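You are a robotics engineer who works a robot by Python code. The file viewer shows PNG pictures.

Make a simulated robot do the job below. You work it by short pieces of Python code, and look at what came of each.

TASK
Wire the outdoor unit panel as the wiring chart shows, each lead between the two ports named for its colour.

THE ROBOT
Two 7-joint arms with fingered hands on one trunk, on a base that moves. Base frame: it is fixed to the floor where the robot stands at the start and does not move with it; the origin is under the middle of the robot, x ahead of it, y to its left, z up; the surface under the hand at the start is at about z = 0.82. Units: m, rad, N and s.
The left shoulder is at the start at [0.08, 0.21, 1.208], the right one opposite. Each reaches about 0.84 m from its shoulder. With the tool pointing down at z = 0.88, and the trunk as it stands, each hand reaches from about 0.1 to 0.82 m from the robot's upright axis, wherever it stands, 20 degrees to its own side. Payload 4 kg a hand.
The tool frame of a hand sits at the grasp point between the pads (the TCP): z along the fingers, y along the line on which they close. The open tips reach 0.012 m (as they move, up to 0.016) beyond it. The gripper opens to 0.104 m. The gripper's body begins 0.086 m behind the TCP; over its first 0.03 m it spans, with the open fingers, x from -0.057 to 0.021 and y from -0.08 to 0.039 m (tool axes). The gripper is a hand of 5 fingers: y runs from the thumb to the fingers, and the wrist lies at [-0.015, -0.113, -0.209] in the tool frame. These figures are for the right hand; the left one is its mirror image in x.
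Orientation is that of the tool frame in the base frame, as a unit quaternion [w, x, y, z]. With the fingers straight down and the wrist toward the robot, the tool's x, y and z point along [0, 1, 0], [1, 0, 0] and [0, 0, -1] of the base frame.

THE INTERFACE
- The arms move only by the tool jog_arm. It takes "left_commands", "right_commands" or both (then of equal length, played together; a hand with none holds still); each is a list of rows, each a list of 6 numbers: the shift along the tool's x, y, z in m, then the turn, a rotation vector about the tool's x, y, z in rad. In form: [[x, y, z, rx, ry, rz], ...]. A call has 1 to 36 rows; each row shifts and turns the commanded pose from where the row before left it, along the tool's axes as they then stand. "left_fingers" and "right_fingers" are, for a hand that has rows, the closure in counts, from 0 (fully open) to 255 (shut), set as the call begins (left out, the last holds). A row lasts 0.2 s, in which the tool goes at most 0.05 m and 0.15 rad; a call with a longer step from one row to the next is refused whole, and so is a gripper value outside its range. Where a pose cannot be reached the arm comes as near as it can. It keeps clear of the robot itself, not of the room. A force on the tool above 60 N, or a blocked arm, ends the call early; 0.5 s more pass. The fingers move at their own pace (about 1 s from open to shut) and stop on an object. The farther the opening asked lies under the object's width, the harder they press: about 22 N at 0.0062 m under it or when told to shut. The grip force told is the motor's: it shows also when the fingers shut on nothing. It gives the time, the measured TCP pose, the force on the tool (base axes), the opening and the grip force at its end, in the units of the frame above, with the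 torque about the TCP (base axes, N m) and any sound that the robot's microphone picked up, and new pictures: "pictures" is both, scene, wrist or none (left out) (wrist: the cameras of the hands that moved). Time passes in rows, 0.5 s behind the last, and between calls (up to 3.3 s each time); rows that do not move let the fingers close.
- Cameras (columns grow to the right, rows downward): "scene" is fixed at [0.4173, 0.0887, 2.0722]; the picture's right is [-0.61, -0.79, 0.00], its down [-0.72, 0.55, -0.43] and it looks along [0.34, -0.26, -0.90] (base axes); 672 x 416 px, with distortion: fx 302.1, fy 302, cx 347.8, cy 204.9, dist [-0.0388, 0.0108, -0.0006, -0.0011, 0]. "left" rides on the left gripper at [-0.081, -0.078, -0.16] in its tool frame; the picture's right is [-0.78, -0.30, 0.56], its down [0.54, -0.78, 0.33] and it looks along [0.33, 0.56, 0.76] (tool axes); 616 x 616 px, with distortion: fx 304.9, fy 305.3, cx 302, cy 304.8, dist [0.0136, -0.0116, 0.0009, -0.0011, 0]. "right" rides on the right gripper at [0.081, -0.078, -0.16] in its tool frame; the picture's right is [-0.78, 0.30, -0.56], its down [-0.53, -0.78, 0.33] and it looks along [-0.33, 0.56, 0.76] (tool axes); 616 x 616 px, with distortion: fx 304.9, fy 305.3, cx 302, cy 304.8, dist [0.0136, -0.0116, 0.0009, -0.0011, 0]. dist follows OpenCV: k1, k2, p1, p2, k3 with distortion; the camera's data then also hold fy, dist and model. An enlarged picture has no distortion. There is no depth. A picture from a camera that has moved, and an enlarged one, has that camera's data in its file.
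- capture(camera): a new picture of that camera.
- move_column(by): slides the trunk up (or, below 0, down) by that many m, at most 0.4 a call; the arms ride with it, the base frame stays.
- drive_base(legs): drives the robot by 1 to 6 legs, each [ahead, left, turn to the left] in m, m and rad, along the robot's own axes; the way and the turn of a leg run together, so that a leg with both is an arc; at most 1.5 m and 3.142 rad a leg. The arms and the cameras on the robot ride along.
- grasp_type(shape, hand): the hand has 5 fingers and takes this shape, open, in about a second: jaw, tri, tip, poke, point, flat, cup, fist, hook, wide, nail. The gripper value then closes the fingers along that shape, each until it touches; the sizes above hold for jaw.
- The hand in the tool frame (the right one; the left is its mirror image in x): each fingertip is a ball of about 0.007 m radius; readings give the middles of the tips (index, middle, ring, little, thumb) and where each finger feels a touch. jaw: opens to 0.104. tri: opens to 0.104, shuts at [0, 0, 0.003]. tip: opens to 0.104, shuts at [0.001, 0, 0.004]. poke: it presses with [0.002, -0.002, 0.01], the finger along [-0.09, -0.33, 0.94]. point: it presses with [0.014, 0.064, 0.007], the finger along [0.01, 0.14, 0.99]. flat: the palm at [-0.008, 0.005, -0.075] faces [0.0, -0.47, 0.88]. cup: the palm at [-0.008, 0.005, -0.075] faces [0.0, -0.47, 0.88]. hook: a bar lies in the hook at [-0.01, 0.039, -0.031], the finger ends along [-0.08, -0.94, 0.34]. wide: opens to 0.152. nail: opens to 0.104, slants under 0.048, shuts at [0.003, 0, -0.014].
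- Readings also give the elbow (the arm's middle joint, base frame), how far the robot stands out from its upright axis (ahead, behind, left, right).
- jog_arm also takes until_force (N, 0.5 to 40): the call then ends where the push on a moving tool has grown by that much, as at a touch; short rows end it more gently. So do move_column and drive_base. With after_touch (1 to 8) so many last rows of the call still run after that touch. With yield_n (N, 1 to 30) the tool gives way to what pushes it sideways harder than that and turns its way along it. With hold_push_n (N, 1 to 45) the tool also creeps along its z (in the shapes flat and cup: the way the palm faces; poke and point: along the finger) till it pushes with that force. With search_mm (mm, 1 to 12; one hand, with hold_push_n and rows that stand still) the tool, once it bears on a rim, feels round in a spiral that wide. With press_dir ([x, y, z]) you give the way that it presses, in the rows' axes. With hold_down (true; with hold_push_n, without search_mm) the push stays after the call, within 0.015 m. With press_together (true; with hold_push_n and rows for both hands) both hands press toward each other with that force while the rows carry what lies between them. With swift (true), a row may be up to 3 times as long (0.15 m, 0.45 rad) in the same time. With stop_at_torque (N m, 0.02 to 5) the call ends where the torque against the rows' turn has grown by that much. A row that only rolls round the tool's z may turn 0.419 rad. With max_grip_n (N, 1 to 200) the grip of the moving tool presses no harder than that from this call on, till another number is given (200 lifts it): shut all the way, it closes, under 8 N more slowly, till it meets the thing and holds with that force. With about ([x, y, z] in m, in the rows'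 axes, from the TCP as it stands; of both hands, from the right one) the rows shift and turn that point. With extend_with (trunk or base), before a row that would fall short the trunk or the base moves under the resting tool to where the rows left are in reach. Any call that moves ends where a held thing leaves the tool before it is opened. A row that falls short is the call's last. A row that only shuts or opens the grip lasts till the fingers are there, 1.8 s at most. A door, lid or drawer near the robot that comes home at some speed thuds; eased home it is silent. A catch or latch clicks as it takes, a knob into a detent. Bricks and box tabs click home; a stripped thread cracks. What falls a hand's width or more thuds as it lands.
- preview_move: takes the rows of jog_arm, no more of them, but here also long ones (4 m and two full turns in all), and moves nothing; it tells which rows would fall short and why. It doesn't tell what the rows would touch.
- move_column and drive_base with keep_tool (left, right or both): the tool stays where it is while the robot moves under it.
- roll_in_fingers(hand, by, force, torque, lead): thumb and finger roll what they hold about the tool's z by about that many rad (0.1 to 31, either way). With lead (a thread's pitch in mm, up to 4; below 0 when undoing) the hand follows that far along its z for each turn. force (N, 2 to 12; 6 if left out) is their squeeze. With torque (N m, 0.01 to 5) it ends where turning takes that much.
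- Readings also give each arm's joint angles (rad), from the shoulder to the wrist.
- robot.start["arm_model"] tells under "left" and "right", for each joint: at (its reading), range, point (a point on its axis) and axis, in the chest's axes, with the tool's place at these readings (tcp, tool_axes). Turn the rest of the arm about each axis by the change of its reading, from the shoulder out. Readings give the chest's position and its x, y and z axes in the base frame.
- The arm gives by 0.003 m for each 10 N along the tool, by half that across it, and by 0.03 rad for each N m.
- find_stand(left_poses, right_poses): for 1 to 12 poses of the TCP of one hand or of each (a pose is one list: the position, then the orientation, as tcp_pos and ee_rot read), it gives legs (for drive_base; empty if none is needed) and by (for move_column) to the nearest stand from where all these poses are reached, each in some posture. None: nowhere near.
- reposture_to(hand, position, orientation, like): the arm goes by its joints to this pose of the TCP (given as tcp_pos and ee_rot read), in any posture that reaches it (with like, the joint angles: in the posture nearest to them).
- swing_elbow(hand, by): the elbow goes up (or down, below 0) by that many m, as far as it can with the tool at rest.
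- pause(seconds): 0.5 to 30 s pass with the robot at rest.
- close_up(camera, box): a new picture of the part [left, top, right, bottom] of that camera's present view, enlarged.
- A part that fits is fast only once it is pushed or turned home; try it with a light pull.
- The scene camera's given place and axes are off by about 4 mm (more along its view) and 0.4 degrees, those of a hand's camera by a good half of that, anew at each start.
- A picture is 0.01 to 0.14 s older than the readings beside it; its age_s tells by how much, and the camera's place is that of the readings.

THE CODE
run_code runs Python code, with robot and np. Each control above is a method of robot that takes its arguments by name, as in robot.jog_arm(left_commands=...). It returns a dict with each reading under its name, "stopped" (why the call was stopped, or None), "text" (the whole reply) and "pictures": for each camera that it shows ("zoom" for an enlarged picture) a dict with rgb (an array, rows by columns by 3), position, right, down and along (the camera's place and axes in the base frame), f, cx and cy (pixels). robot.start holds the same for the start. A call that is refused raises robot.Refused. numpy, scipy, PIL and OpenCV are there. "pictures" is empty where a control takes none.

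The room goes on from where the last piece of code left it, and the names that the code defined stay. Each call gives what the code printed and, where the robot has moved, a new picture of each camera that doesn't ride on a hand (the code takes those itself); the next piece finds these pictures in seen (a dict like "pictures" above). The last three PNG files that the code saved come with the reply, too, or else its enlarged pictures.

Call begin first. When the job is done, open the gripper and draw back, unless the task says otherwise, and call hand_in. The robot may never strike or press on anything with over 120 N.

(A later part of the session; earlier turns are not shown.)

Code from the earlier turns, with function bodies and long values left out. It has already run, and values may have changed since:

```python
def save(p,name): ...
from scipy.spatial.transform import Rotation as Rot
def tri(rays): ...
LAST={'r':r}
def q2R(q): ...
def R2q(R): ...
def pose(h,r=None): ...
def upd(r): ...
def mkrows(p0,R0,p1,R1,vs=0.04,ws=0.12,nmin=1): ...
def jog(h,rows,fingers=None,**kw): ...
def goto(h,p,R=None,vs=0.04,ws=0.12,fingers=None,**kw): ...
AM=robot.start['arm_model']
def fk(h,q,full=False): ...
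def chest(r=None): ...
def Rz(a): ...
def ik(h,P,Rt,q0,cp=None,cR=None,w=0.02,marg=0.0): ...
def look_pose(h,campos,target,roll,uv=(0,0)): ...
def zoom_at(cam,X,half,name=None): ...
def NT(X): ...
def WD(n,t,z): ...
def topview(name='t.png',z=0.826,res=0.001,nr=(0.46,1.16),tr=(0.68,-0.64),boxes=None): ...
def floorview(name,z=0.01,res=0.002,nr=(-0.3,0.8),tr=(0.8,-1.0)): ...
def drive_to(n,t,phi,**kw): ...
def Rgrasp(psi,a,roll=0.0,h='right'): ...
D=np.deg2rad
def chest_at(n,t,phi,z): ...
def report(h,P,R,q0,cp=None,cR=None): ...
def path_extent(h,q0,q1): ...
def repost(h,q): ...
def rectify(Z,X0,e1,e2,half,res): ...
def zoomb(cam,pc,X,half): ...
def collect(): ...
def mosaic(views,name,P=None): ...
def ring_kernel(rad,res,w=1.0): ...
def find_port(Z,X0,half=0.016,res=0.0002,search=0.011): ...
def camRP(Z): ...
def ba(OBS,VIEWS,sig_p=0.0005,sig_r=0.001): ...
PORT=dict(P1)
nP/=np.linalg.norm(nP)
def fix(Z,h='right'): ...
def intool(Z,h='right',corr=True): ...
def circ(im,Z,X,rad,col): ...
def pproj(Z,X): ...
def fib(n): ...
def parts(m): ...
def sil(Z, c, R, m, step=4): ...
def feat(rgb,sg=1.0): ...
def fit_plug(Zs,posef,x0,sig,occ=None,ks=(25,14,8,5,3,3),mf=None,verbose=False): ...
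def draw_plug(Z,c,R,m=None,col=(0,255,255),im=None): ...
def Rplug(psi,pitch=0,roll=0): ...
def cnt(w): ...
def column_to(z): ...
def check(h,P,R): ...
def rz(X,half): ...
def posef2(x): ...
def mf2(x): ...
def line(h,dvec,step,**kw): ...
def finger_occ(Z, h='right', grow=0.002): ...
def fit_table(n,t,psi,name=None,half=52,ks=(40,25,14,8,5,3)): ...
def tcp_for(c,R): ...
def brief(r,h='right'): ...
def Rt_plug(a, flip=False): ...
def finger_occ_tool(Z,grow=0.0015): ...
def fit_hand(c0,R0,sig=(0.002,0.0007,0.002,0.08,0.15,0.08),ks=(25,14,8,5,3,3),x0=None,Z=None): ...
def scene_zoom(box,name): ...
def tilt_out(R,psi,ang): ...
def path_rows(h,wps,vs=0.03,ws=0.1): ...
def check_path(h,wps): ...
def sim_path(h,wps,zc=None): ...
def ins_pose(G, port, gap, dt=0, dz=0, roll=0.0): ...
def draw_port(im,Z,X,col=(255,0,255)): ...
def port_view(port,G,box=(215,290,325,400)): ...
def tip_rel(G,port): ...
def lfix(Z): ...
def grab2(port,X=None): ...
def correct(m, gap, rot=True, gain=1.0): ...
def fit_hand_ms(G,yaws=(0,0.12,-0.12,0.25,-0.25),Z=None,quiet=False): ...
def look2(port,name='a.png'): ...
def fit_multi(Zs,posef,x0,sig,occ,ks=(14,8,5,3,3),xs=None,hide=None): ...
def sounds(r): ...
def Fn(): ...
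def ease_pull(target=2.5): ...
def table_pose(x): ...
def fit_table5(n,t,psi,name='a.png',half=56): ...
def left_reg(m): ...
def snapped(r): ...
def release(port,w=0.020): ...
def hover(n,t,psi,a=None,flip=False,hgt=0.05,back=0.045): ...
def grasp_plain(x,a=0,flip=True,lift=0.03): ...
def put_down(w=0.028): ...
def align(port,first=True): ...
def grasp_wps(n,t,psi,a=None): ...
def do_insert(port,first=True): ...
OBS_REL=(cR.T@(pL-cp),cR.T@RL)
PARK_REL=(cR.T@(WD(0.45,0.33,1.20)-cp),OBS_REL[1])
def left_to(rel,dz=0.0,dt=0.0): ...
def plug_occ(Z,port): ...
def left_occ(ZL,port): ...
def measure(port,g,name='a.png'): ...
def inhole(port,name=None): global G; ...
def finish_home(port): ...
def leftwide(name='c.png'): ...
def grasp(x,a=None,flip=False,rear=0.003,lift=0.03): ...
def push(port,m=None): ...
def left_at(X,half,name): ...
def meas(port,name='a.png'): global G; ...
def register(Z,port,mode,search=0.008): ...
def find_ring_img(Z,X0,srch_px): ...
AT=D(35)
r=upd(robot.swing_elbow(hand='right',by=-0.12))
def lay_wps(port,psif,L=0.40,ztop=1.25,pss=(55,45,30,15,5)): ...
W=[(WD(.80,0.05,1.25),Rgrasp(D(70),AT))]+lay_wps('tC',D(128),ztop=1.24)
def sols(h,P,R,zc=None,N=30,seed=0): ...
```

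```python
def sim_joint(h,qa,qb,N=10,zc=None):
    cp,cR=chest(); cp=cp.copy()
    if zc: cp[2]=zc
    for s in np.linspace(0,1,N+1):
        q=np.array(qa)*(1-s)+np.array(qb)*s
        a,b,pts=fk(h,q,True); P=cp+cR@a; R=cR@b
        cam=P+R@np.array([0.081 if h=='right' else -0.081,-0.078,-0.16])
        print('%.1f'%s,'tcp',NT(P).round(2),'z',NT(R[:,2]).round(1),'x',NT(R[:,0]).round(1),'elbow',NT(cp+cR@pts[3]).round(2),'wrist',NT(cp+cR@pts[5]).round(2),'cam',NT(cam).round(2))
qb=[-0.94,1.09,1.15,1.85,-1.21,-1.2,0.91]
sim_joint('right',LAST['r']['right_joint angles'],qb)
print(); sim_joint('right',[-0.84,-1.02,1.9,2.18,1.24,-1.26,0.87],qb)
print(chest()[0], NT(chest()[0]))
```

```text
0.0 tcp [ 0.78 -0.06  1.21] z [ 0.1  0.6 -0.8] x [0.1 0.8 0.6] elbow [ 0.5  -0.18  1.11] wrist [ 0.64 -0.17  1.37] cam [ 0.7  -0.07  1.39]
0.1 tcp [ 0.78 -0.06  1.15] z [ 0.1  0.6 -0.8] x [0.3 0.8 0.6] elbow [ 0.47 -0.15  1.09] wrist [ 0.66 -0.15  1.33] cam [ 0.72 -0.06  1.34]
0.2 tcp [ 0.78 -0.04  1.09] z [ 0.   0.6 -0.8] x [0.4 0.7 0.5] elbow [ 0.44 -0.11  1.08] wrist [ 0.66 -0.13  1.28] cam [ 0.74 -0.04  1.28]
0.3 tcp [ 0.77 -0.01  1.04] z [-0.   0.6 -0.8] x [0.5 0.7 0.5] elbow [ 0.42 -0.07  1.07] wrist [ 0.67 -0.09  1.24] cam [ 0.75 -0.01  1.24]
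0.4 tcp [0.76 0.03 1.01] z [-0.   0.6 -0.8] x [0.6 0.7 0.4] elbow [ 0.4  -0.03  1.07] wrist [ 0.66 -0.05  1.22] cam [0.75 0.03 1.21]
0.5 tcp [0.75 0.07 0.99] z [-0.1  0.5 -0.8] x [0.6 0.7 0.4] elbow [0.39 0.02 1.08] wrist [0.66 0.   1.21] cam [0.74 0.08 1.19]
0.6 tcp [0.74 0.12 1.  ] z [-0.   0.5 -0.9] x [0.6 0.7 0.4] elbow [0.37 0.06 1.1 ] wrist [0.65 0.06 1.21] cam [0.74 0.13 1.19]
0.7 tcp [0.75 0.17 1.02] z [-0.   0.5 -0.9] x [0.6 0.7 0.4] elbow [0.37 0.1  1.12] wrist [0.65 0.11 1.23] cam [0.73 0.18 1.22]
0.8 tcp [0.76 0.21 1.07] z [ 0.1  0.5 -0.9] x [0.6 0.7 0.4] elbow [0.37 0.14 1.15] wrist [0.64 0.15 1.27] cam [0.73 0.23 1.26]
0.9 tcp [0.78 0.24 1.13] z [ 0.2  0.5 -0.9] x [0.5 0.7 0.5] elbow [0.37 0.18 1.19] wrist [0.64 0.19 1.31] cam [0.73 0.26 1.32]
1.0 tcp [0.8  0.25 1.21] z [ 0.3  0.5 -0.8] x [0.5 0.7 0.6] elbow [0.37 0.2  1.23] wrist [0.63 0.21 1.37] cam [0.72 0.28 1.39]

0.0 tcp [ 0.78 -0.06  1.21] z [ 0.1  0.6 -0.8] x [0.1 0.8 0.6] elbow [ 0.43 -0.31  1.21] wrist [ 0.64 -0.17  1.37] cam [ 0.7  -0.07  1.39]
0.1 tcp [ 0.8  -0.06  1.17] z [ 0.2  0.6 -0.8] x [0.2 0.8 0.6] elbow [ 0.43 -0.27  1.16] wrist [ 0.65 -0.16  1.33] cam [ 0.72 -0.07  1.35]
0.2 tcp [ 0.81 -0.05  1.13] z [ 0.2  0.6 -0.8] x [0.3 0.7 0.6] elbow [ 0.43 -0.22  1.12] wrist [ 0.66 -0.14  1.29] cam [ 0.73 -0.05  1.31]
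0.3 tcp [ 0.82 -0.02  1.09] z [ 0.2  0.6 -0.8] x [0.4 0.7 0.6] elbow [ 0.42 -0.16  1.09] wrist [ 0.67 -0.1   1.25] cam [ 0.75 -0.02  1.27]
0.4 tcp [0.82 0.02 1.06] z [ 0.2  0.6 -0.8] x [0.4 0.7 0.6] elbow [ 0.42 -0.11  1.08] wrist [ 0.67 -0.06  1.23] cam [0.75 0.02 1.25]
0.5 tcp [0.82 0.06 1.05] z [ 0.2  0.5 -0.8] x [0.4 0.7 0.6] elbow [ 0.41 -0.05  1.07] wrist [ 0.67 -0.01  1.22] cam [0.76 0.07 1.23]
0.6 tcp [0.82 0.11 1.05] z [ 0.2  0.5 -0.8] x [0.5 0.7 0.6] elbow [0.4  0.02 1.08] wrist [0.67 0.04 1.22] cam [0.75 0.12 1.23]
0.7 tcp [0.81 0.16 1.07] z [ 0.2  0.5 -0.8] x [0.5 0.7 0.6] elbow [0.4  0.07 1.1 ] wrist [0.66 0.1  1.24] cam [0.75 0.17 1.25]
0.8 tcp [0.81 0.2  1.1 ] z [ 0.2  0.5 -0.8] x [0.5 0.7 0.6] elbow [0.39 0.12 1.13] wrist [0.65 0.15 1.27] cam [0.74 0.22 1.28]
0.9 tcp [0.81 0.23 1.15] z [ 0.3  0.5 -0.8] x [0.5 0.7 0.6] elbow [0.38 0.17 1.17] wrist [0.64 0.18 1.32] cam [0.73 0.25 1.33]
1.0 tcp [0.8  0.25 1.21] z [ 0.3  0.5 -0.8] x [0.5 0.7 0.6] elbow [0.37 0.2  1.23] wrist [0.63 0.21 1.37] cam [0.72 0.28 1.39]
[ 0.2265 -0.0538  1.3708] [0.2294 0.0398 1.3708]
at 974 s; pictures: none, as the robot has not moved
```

```python
r=upd(robot.swing_elbow(hand='right',by=0.09)); print(r['right_joint angles'],NT(r['right_elbow']).round(2), r['stopped'])
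r=upd(robot.move_column(by=0.14,keep_tool='right')); print(r['right_joint angles'],NT(r['right_elbow']).round(2), r['stopped'],chest()[0],NT(pose('right')[0]))
W=[(WD(.81,-0.02,1.22),Rgrasp(D(65),AT)),(WD(.82,0.06,1.20),Rgrasp(D(58),AT)),(WD(.81,0.16,1.21),Rgrasp(D(55),AT))]+lay_wps('tC',D(128),ztop=1.24)
sim_path('right',W)
print(check_path('right',W[:5]))
```

```text
[-0.864, -0.97, 1.941, 2.182, 1.22, -1.314, 0.85] [ 0.43 -0.3   1.2 ] None
[-0.632, -0.723, 1.585, 2.117, 1.016, -1.143, 0.606] [ 0.38 -0.24  1.24] None [ 0.2237 -0.0534  1.4653] [ 0.7782 -0.0608  1.2089]
[-0.94 -0.57  1.65  2.19  0.49 -1.29  1.09] 0.0 0.0 [ 0.44 -0.22  1.21] [ 0.65 -0.09  1.38]
[-1.34 -0.45  1.64  2.14  0.03 -1.4   1.44] 0.0 0.0 [ 0.48 -0.17  1.19] [0.65 0.01 1.36]
[-1.87 -0.85  1.57  2.03  0.07 -1.62  2.1 ] 0.004 0.025 [ 0.62 -0.18  1.27] [0.64 0.11 1.37]
[-1.87 -0.75  1.57  2.04 -0.03 -1.39  2.08] 0.045 0.26 [ 0.6  -0.17  1.25] [0.63 0.11 1.36]
[-1.87 -0.55  1.57  1.93 -0.27 -1.42  2.13] 0.04 0.233 [ 0.56 -0.14  1.21] [0.63 0.13 1.32]
[-1.87 -0.6   1.57  1.7  -0.26 -1.45  2.35] 0.031 0.184 [ 0.57 -0.15  1.22] [0.68 0.13 1.27]
[-1.87 -0.67  1.57  1.39 -0.18 -1.35  2.58] 0.031 0.175 [ 0.59 -0.16  1.23] [0.74 0.1  1.2 ]
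[-1.87 -0.74  1.57  1.11 -0.08 -1.17  2.71] 0.04 0.208 [ 0.6  -0.16  1.24] [0.8  0.04 1.16]
[-1.87 -0.81  1.57  0.91  0.   -1.06  2.73] 0.037 0.182 [ 0.61 -0.17  1.26] [ 0.84 -0.01  1.14]
right hand would fall short: row 3, 4, 5 (row 3: joint 1 at its end (1 is at the shoulder); short by 0.013 m and 0.0 rad; another posture of the arm reaches the last pose; with extend_with the robot looks for a place from which the rows are in reach)
False
at 977 s; pictures: scene
```

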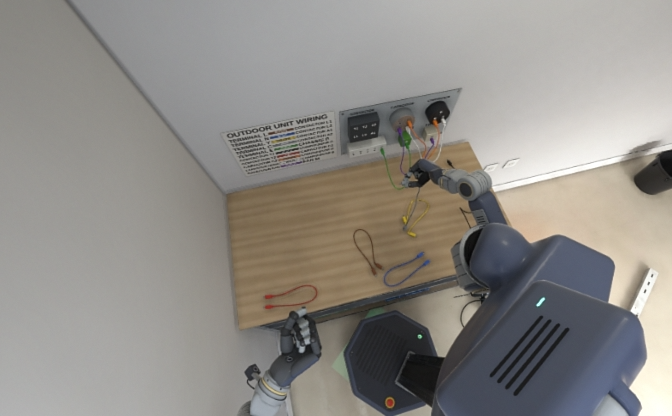

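```python
r=jog('right',path_rows('right',[(WD(.81,-0.02,1.22),Rgrasp(D(65),AT)),(WD(.82,0.02,1.21),Rgrasp(D(62),AT))],0.02,0.1)); brief(r); qa=np.array(r['right_joint angles']); print(qa)
Pt,Rt=WD(.82,0.10,1.21),Rgrasp(D(58),AT)
qb,e,ea,el,wr=report('right',Pt,Rt,np.array([-0.8,0.35,1.1,2.1,-0.6,-1.3,0.8])); print(qb.round(2),e,ea,el)
sim_joint('right',qa,qb,6)
```

```text
tcp [0.8202 0.021  1.2096] F [ 0.5 -0.3 -0.8] w 0.0056 gf 22.4 tips [0.0012, 0.0074, 0.0043] [0.0006, -0.0131, 0.0016] touch [[0.0015, 0.0043, 0.0035], None, None, None, [0.0009, -0.0086, 0.0024]] []
[-1.127 -0.525  1.628  2.18   0.255 -1.333  1.281]
[-0.71  0.36  1.22  2.11 -0.38 -1.34  0.81] 0.0 0.0 [0.42 0.05 1.18]
0.0 tcp [0.82 0.02 1.21] z [ 0.3  0.5 -0.8] x [0.4 0.7 0.6] elbow [ 0.46 -0.2   1.2 ] wrist [ 0.66 -0.04  1.37] cam [0.74 0.03 1.39]
0.2 tcp [0.81 0.03 1.19] z [ 0.3  0.5 -0.8] x [0.4 0.7 0.6] elbow [ 0.44 -0.17  1.19] wrist [ 0.65 -0.03  1.36] cam [0.74 0.04 1.37]
0.3 tcp [0.81 0.04 1.18] z [ 0.3  0.5 -0.8] x [0.4 0.7 0.6] elbow [ 0.43 -0.13  1.17] wrist [ 0.65 -0.02  1.35] cam [0.73 0.06 1.36]
0.5 tcp [0.8  0.05 1.17] z [ 0.3  0.5 -0.8] x [0.4 0.7 0.6] elbow [ 0.42 -0.08  1.17] wrist [ 0.65 -0.    1.34] cam [0.73 0.07 1.35]
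0.7 tcp [0.8  0.07 1.18] z [ 0.3  0.5 -0.8] x [0.4 0.7 0.6] elbow [ 0.41 -0.04  1.17] wrist [0.65 0.02 1.35] cam [0.73 0.09 1.36]
0.8 tcp [0.81 0.09 1.19] z [ 0.3  0.5 -0.8] x [0.4 0.7 0.6] elbow [0.41 0.01 1.17] wrist [0.65 0.03 1.36] cam [0.73 0.11 1.37]
1.0 tcp [0.82 0.1  1.21] z [ 0.3  0.5 -0.8] x [0.4 0.7 0.6] elbow [0.42 0.05 1.18] wrist [0.65 0.05 1.37] cam [0.74 0.12 1.39]
at 979 s; pictures: scene
```

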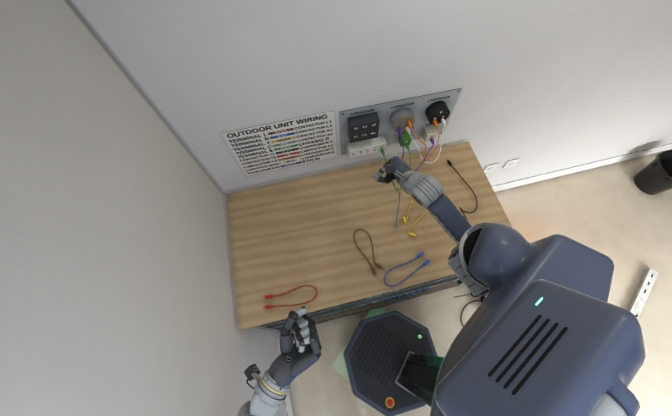

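```python
def quat(R):
    x,y,z,w=Rot.from_matrix(R).as_quat(); return [float(w),float(x),float(y),float(z)]
try:
    r=upd(robot.reposture_to(hand='right',position=[float(v) for v in Pt],orientation=quat(Rt),like=[float(v) for v in qb])); brief(r); print(r['right_joint angles'])
    W=[(WD(.81,0.17,1.24),Rgrasp(D(55),AT))]+lay_wps('tC',D(128),ztop=1.24)
    sim_path('right',W); print(check_path('right',W))
except robot.Refused as e: print(e)
```

```text
tcp [0.8203 0.1001 1.2096] F [-0.7  0.  -0.7] w 0.0056 gf 22.2 tips [0.0012, 0.0074, 0.0043] [0.0006, -0.0131, 0.0016] touch [[0.001, 0.0045, 0.0042], None, None, None, [0.0012, -0.0075, 0.0031]] []
[-0.829, 0.716, 1.546, 2.117, -0.471, -1.196, 0.461]
[-0.94  0.86  1.38  2.03 -0.85 -1.15  0.73] 0.0 0.0 [0.38 0.17 1.27] [0.64 0.13 1.4 ]
[-0.99  0.92  1.27  1.82 -1.09 -1.11  1.01] 0.0 0.0 [0.36 0.17 1.28] [0.63 0.21 1.4 ]
[-0.98  0.84  1.35  1.71 -1.18 -1.04  1.29] 0.0 0.0 [0.37 0.16 1.26] [0.65 0.22 1.35]
[-0.81  0.76  1.39  1.51 -1.29 -0.96  1.62] 0.0 0.0 [0.41 0.15 1.25] [0.7  0.2  1.28]
[-0.44  0.72  1.32  1.14 -1.47 -0.88  1.99] 0.0 0.0 [0.48 0.14 1.24] [0.78 0.16 1.2 ]
[ 0.01  0.77  1.16  0.7  -1.7  -0.85  2.32] 0.0 0.0 [0.56 0.1  1.25] [0.85 0.12 1.15]
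[ 0.34  0.82  1.06  0.43 -1.83 -0.8   2.45] 0.0 0.0 [0.61 0.06 1.25] [0.89 0.05 1.13]
True
at 985 s; pictures: scene
```

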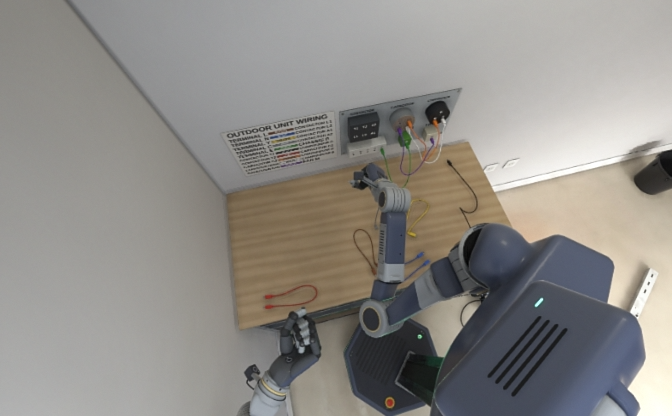

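```python
r=jog('right',path_rows('right',W[:2],0.02,0.1)); brief(r); r=upd(robot.pause(seconds=1.0))
P=robot.capture(camera='right')['pictures']['right']; save(P,'a.png')
r=jog('right',path_rows('right',W[2:4],0.015,0.1)); brief(r)
P=robot.capture(camera='right')['pictures']['right']; save(P,'b.png')
scene_zoom([300,160,420,260],'c.png')
```

```text
tcp [0.8049 0.2523 1.2406] F [ 1.3 -0.1 -0.1] w 0.0055 gf 21.9 tips [0.0012, 0.0074, 0.0043] [0.0006, -0.0131, 0.0016] touch [[0.001, 0.0033, 0.0043], None, None, None, [0.0004, -0.0088, 0.0028]] []
tcp [0.8716 0.1641 1.119 ] F [ 0.6 -0.2 -0.5] w 0.0055 gf 22.3 tips [0.0012, 0.0074, 0.0043] [0.0006, -0.0131, 0.0016] touch [[0.0017, 0.0034, 0.0043], None, None, None, [0.0014, -0.0088, 0.0032]] []
at 993 s; pictures: scene, a.png, b.png, c.png
```

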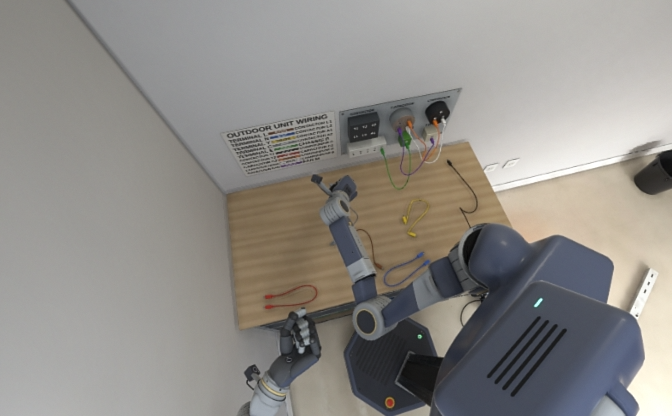

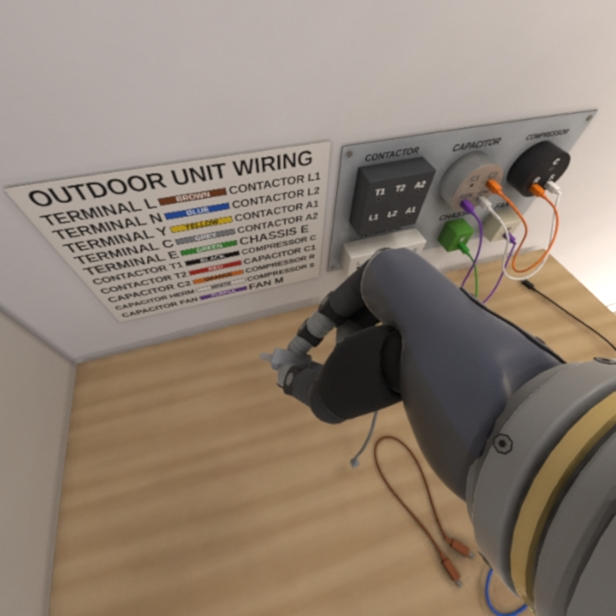

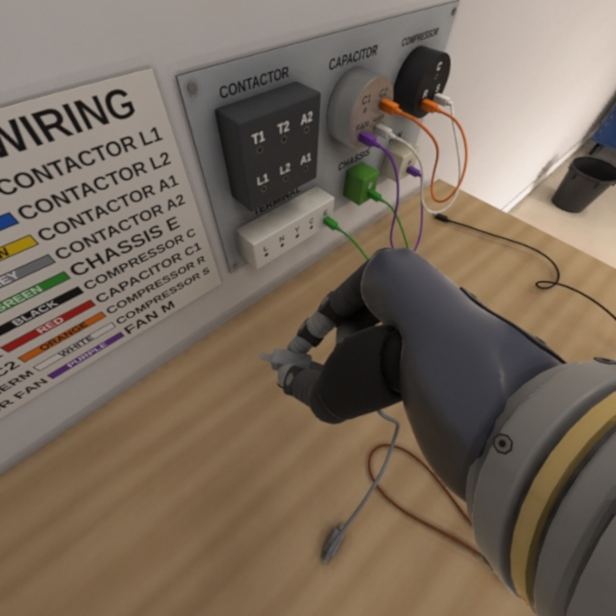

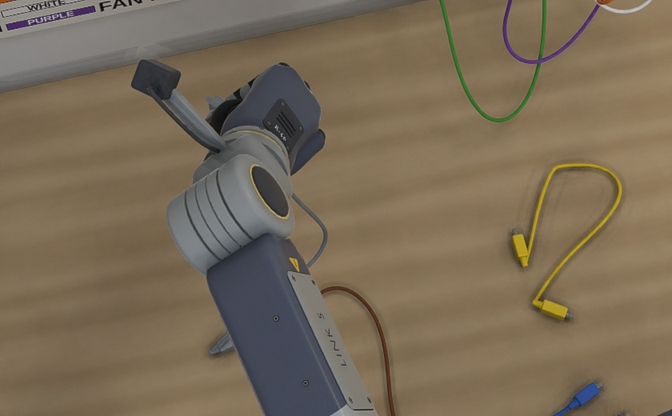

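```python
r=upd(robot.move_column(by=-0.10,keep_tool='right')); print(r['stopped'],r['right_joint angles'])
r=jog('right',path_rows('right',W[4:6],0.015,0.1)); brief(r)
r=upd(robot.move_column(by=1.25-chest()[0][2],keep_tool='right')); print(r['stopped'],r['right_joint angles'],NT(r['right_elbow']).round(2))
r=jog('right',path_rows('right',W[6:],0.015,0.1)); brief(r); print(r['right_joint angles'])
P=robot.capture(camera='right')['pictures']['right']; save(P,'b.png')
```

```text
None [-0.787, 0.998, 1.337, 1.672, -1.388, -1.049, 1.365]
tcp [0.9888 0.0147 0.9837] F [ 0.2 -0.7  1. ] w 0.0055 gf 22.1 tips [0.0012, 0.0074, 0.0043] [0.0003, -0.0134, 0.0018] touch [[0.001, 0.0031, 0.0041], None, None, None, [-0.0003, -0.0088, 0.0034]] []
None [-0.22, 1.079, 1.274, 1.281, -1.593, -1.03, 1.665] [0.56 0.18 1.11]
tcp [ 1.0208 -0.0628  0.9636] F [ 1.1 -0.1 -0.8] w 0.0055 gf 22.1 tips [0.0012, 0.0074, 0.0043] [0.0008, -0.0132, 0.0016] touch [[0.0018, 0.0035, 0.0042], None, None, None, [0.0005, -0.0082, 0.0031]] []
[0.0, 1.077, 1.271, 1.154, -1.588, -0.958, 1.684]
at 1004 s; pictures: scene, b.png
```

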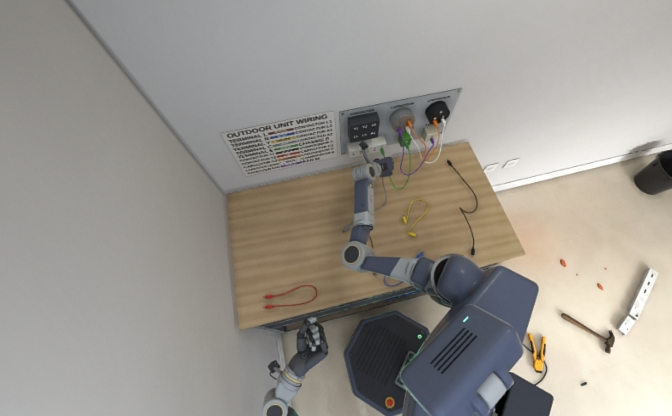

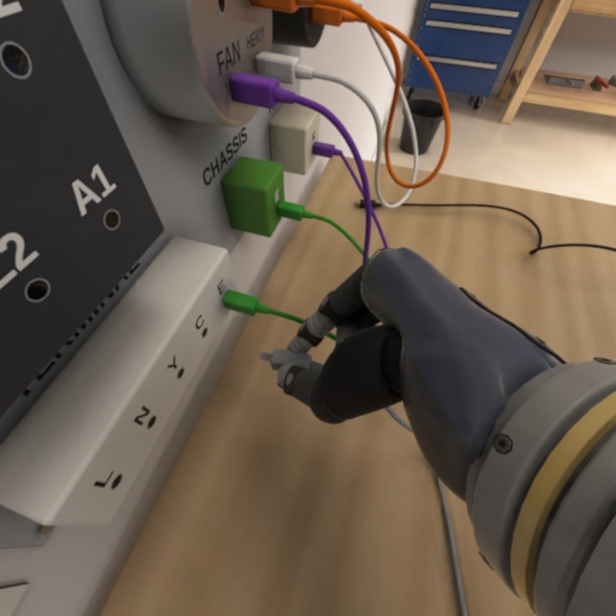

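```python
cp,cR=chest(); print(NT(cp+cR@OBS_REL[0]), NT(LAST['r']['right_elbow']))
left_to(OBS_REL,dz=0.0)
Z=left_at(PORT['tC']-nP*0.04,45,'a.png')
leftwide('c.png')
```

```text
[0.8055 0.3117 1.1221] [0.6051 0.1467 1.105 ]
left at [0.807 0.31  1.122] elbow [0.32 0.4  1.08] [-0.145, 1.026, -0.901, 0.602, -0.51, 1.037, -1.028]
at 1009 s; pictures: scene, a.png, c.png
```

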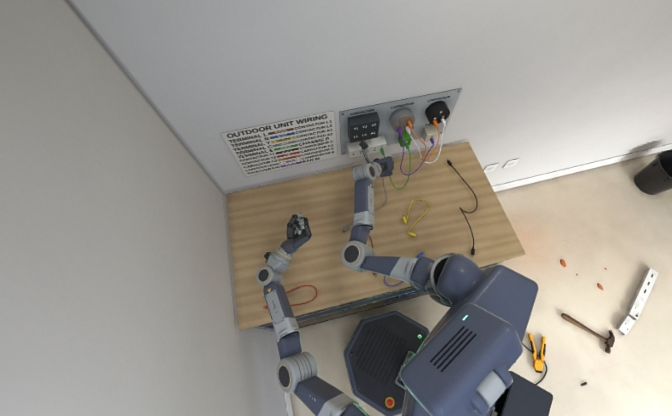

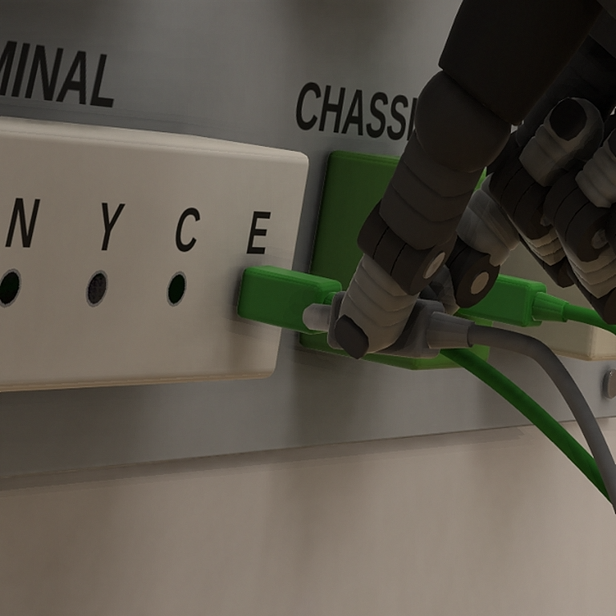

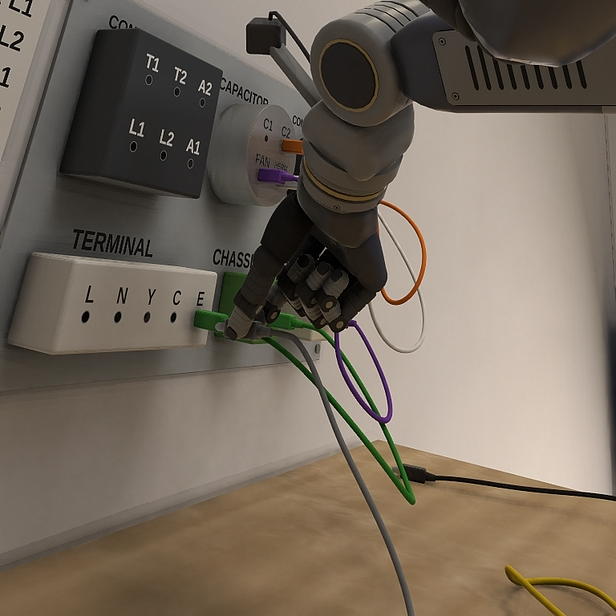

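```python
m=align('tC')
if m is not None: save(m['im'],'b.png'); print(m['tip'],np.rad2deg(m['ang']))
P=robot.capture(camera='right')['pictures']['right']; save(rz(pose('right')[0],120),'a.png')
brief(LAST['r'])
```

```text
tC tip n,t,z [-17.3  -0.1  -0.1] yaw,pitch [1.5 6.6] q 0.76 ringR 0.87/0.9 ringL 0.86/1.6 c_tool [ 1.8 -1.7  5.9]
tC tip n,t,z [-7.4 -0.5 -0.6] yaw,pitch [-0.5 -0.6] q 0.78 ringR 0.78/0.2 ringL 0.86/0.1 c_tool [ 2.  -2.   5.3]
tC tip n,t,z [-5.1  0.3  1. ] yaw,pitch [-0.4  1.2] q 0.70 ringR 0.77/0.3 ringL 0.86/0.0 c_tool [ 2.6 -2.4  4.5]
tC tip n,t,z [-4.4 -0.4  1.1] yaw,pitch [-0.4  0.7] q 0.74 ringR 0.75/0.9 ringL 0.85/0.0 c_tool [ 2.5 -2.4  4.7]
tC tip n,t,z [-4.8  0.6  0.4] yaw,pitch [0.1 0.2] q 0.73 ringR 0.74/0.7 ringL 0.85/0.0 c_tool [ 2.4 -2.2  5. ]
[-0.0048  0.0006  0.0004] [0.0506 0.1606]
tcp [ 1.0585 -0.0655  0.9633] F [-0.1 -0.3  0.2] w 0.0055 gf 22.1 tips [0.0012, 0.0074, 0.0043] [0.0004, -0.014, 0.0024] touch [[0.0011, 0.0034, 0.0041], None, None, None, [0.001, -0.0084, 0.0032]] []
at 1017 s; pictures: scene, b.png, a.png
```

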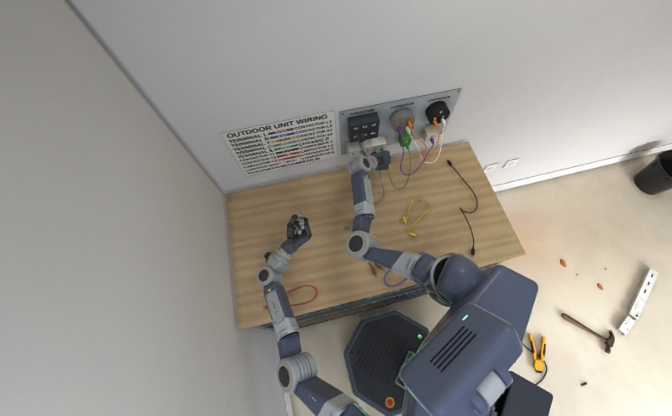

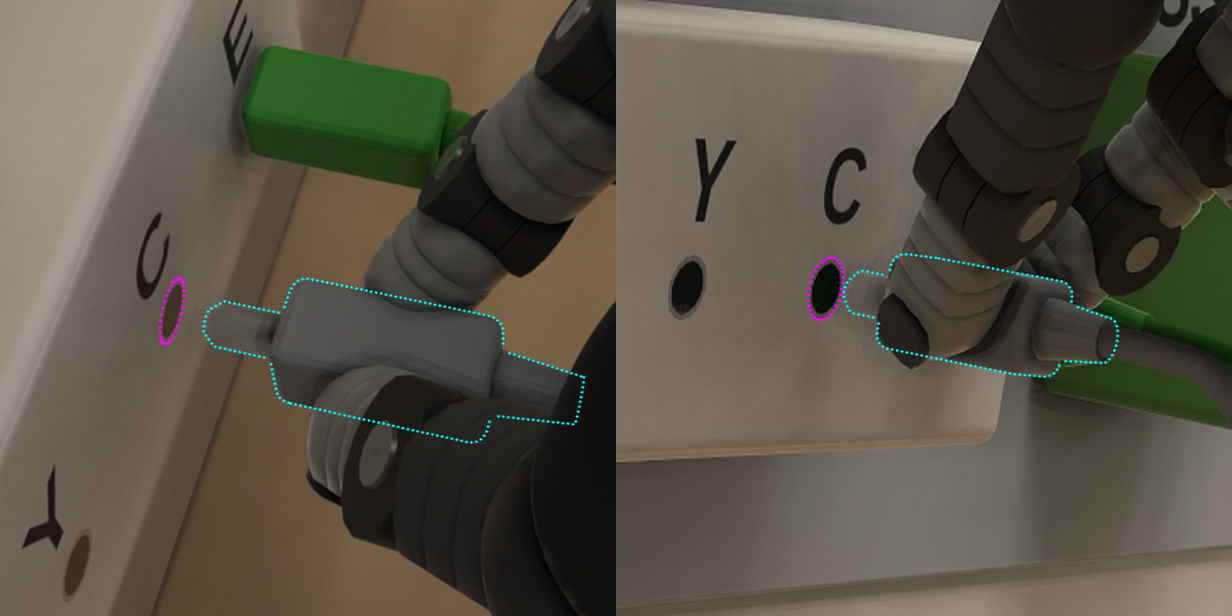

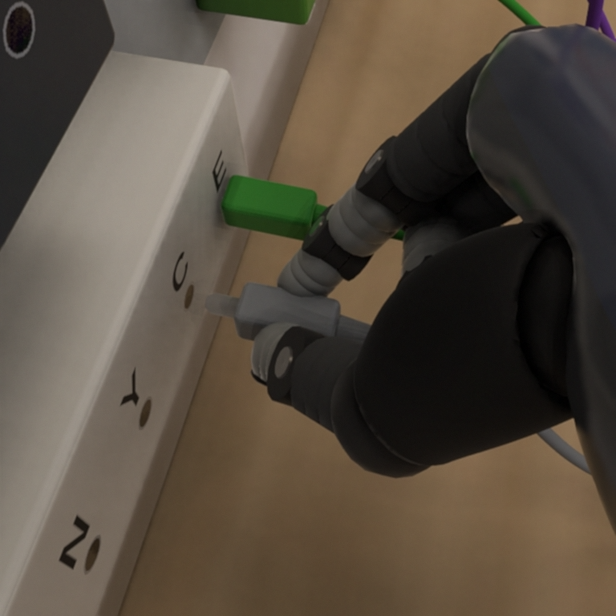

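```python
ok=push('tC',m); print(ok)
if ok: release('tC')
```

```text
depth 1.6 lat -1.4 -0.7 yaw,pitch,roll [0.1 0.2 2.6] q 0.89 F [-2.4 -0.4  0.5] gf 21.6 []
 depth 3.3 lat -0.1 0.3 yaw,pitch,roll [0.8 0.1 2.4] q 0.86 F [-5.4  0.2  0.8] gf 22.3 []
 depth 4.6 lat -0.4 -0.4 yaw,pitch,roll [ 0.8 -1.7  1.8] q 0.85 F [-6.6 -1.   0.5] gf 21.7 []
 depth 4.0 lat -0.2 0.3 yaw,pitch,roll [3.6 0.1 0.6] q 0.85 F [-9.6 -1.2  1.3] gf 21.8 []
 SNAP [-8.5 -1.2  0.1]
 home F [-9.2 -2.6  0.6]
True
pull F [ 3.4 -0.8  0.1] steps 2 tcp [ 1.0707 -0.0641  0.9624]
tcp [ 1.074 -0.063  0.963] F [-0.4  1.7 -0.1] w 0.0207 gf 0.1 tips [0.0017, 0.0156, 0.0033] [0.0006, -0.0185, 0.0028] touch [[-0.0005, 0.0269, -0.0015], None, None, None, None] []
pulled back mm 3.7 []
at 1035 s; pictures: scene, a.png
```

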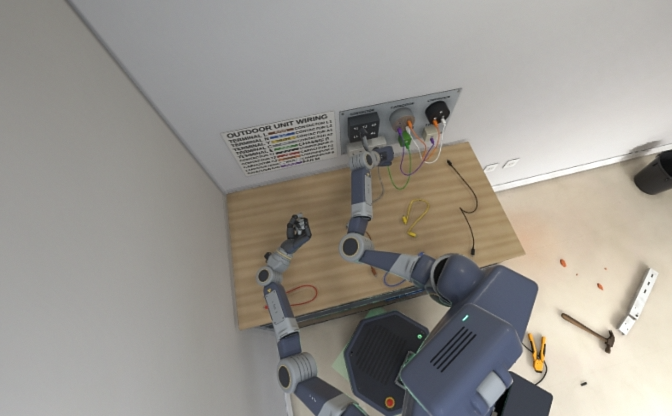

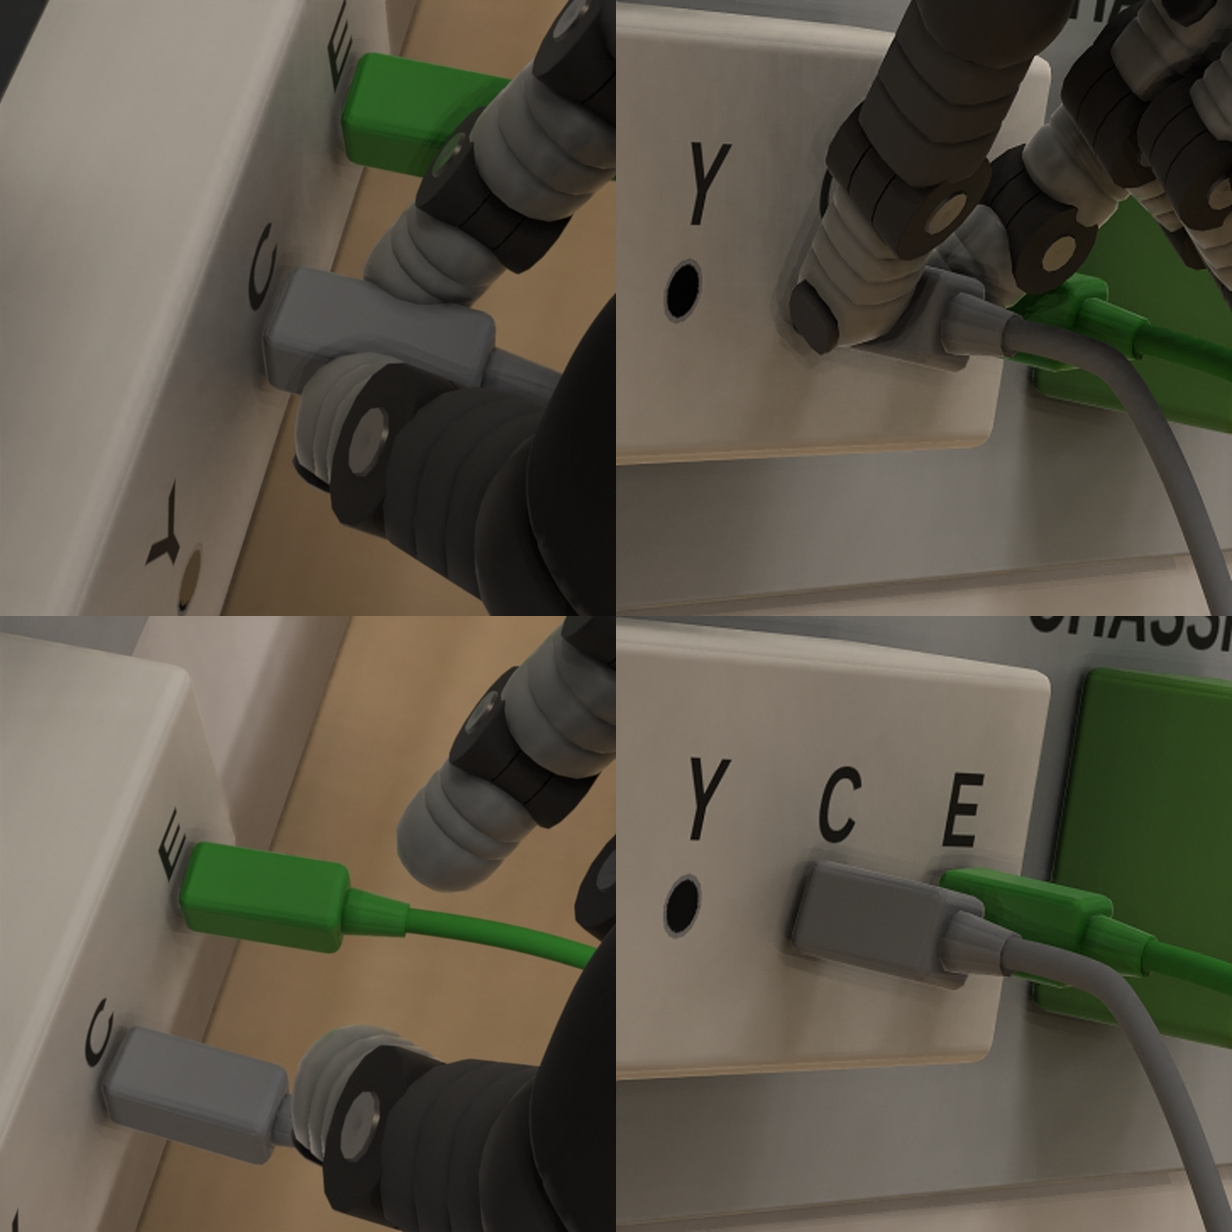

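```python
r=goto('right',WD(0.95,-0.05,1.08),Rgrasp(D(10),D(35)),vs=0.025)
left_to(PARK_REL)
column_to(1.33)
r=goto('right',WD(0.85,0.28,1.10),Rgrasp(D(60),D(20))); print(r['right_joint angles'])
o=topview('t.png',nr=(0.5,1.12),tr=(0.3,-0.35),res=0.0007)
```

```text
left at [0.448 0.332 1.199] elbow [0.   0.38 1.01] [1.435, 0.663, -1.525, 2.025, -0.785, 1.152, -0.421]
[-0.749, 1.197, 1.276, 1.461, -1.363, -1.107, 0.853]
at 1046 s; pictures: scene, t.png
```

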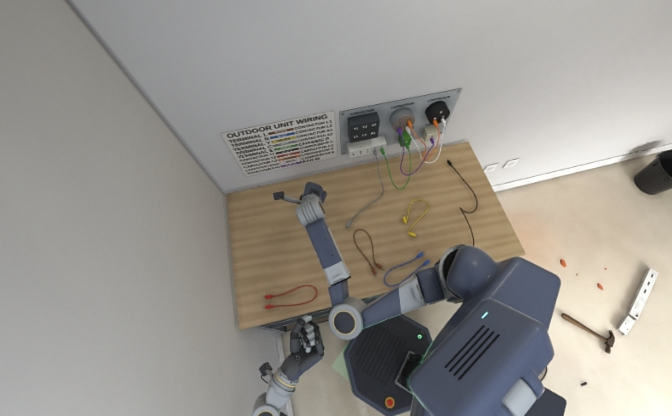

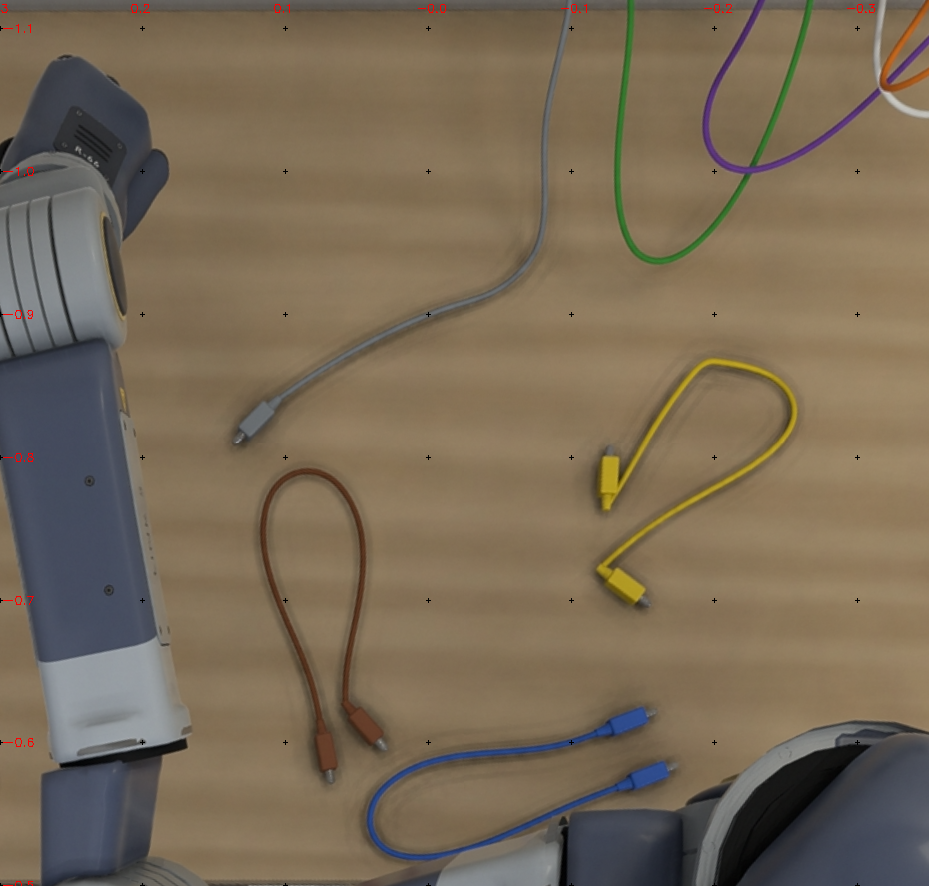

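```python
r=goto('right',WD(0.80,0.05,1.02),Rgrasp(D(55),D(5)))
column_to(1.38)
sim_path('right',[(WD(.72,-.12,.90),Rgrasp(D(55),0)),(WD(.71,-.138,.835),Rgrasp(D(55),0)),(WD(.72,-.1,.86),Rgrasp(D(0),0)),(WD(.74,-.05,.835),Rgrasp(D(-50),0))])
r=hover(.713,-.135,D(-125),a=0,flip=True,hgt=0.05)
x,im=fit_table5(.713,-.135,D(-125),'a.png'); print(x)
```

```text
[-0.97  0.58  2.37  1.85 -0.37 -0.78 -0.04] 0.0 0.0 [0.38 0.12 1.13] [ 0.62 -0.07  1.11]
[-1.    0.5   2.49  1.64 -0.26 -0.6  -0.08] 0.0 0.0 [0.38 0.1  1.12] [ 0.61 -0.09  1.04]
[-0.64  0.63  1.92  1.47 -1.29 -1.12  1.45] 0.0 0.0 [0.44 0.13 1.14] [0.7  0.01 1.07]
[-0.05  0.84  1.71  0.92 -1.53 -1.48  2.32] 0.0 0.0 [0.57 0.13 1.18] [0.82 0.03 1.04]
q [-0.997, 0.529, 2.543, 1.827, -0.157, -0.752, -0.223] elbow [0.38 0.11 1.13]
flat fit [ 0.7136 -0.1324] -127.1 q 0.85 | free [ 0.7135 -0.1322] [-126.9   -0.7    1.8] q 0.84
[ 0.7136 -0.1324 -2.2189]
at 1052 s; pictures: scene, a.png
```

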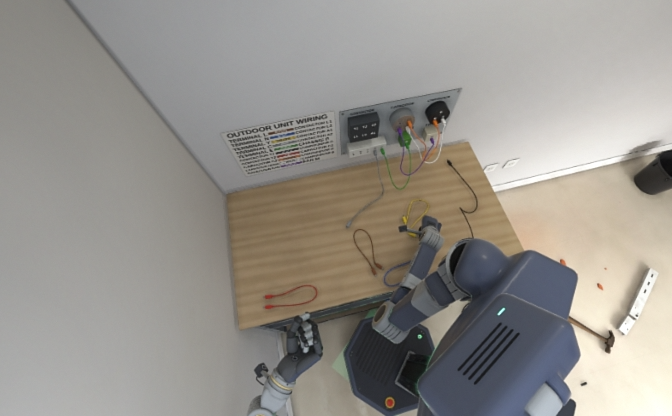

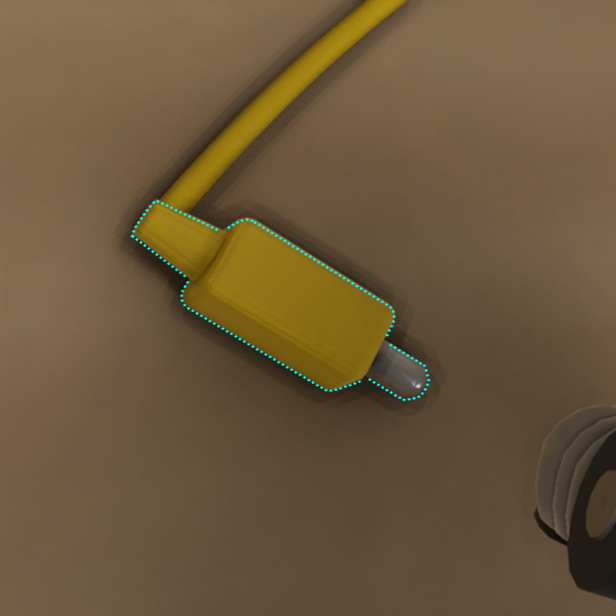

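```python
ok=grasp_plain(x,a=0,flip=True,lift=0.025); print(ok)
if ok:
    W=[(WD(.715,-.115,.86),Rgrasp(D(10),0)),(WD(.725,-.085,.86),Rgrasp(D(-30),0)),(WD(.745,-.05,.86),Rgrasp(D(-55),0))]
    if check_path('right',W):
        r=jog('right',path_rows('right',W,0.015,0.1)); brief(r); print(r['right_joint angles'])
        P=robot.capture(camera='right')['pictures']['right']; save(P,'b.png')
```

```text
STOPPED: stopped in row 9 (right hand): the force on the tool changed by as much as was asked; the commanded pose now lies on the row's line, as far along as the tool got
tcp [ 0.714  -0.1327  0.8321] F [-0.4 -0.3  0. ] w 0.0273 gf 0.1 tips [0.0008, 0.0205, 0.0043] [0.0005, -0.0209, 0.0021] touch None []
tcp [ 0.7141 -0.1325  0.8578] F [-0.9  0.5  0.7] w 0.0047 gf 21.7 tips [0.0005, 0.009, 0.0044] [0.0, -0.0107, 0.003] touch [[0.0008, 0.0049, 0.0044], None, None, None, [0.0005, -0.007, 0.0034]] []
True
tcp [ 0.7451 -0.0486  0.8598] F [-0.3 -0.5 -0.5] w 0.0047 gf 21.6 tips [0.0005, 0.009, 0.0044] [0.0014, -0.0108, 0.002] touch [[0.0008, 0.0051, 0.0043], None, None, None, [0.0012, -0.0075, 0.0031]] []
[0.047, 1.108, 2.098, 1.002, -1.963, -1.302, 2.353]
at 1065 s; pictures: scene, a.png, b.png
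```

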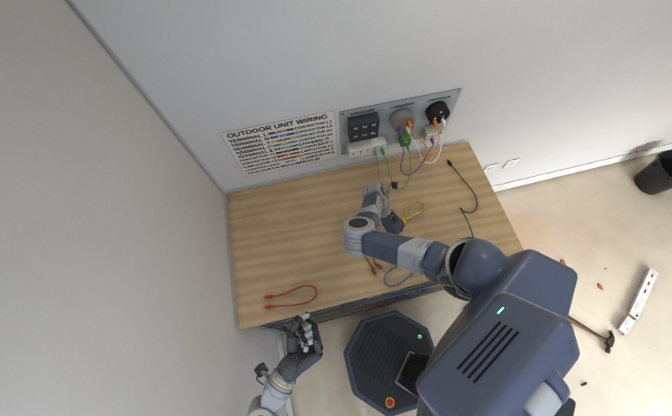

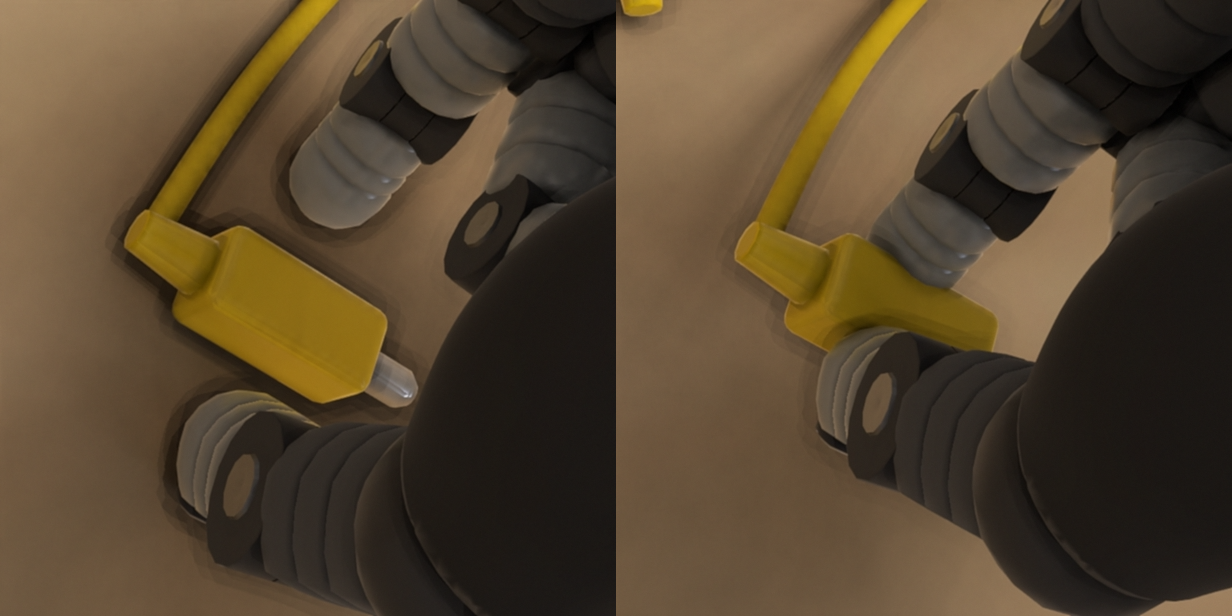

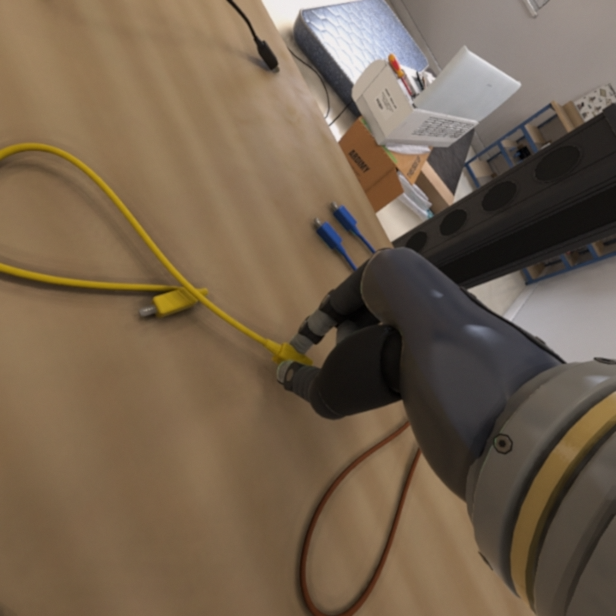

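```python
put_down()
W=[(WD(.76,-.02,.95),Rgrasp(D(20),0)),(WD(.76,-.04,.95),Rgrasp(D(80),D(15)))]+grasp_wps(.745,-.05,D(125))
sim_path('right',W); print(check_path('right',W[:3]))
r=jog('right',path_rows('right',W[:2],0.03,0.13)); print(r['right_joint angles'])
save(robot.capture(camera='right')['pictures']['right'],'b.png')
```

```text
STOPPED: stopped in row 7 (right hand): the force on the tool changed by as much as was asked; the commanded pose now lies on the row's line, as far along as the tool got
tcp [ 0.7456 -0.0499  0.8324] F [0.2 0.1 0.7] w 0.0048 gf 21.7 tips [0.0005, 0.009, 0.0044] [0.0014, -0.0108, 0.002] touch [[0.0007, 0.0054, 0.0038], None, None, None, [0.0007, -0.0063, 0.0039]] []
[-0.41  1.41  2.28  1.65 -2.14 -0.49  1.3 ] 0.0 0.0 [0.52 0.23 1.34] [0.71 0.08 1.16]
[-1.39  0.29  2.57  1.91 -2.86  1.09  2.89] 0.002 0.035 [0.36 0.03 1.1 ] [ 0.63 -0.1   1.14]
[-1.43 -0.4   2.57  0.98 -2.07  1.51  2.17] 0.0 0.0 [ 0.48 -0.14  1.1 ] [ 0.76 -0.26  1.05]
[-1.44 -0.29  2.55  0.94 -2.1   1.39  2.08] 0.0 0.0 [ 0.47 -0.12  1.09] [ 0.73 -0.23  0.99]
True
[-0.735, 0.585, 2.199, 1.929, 0.117, -1.161, -0.621]
at 1076 s; pictures: scene, b.png
```

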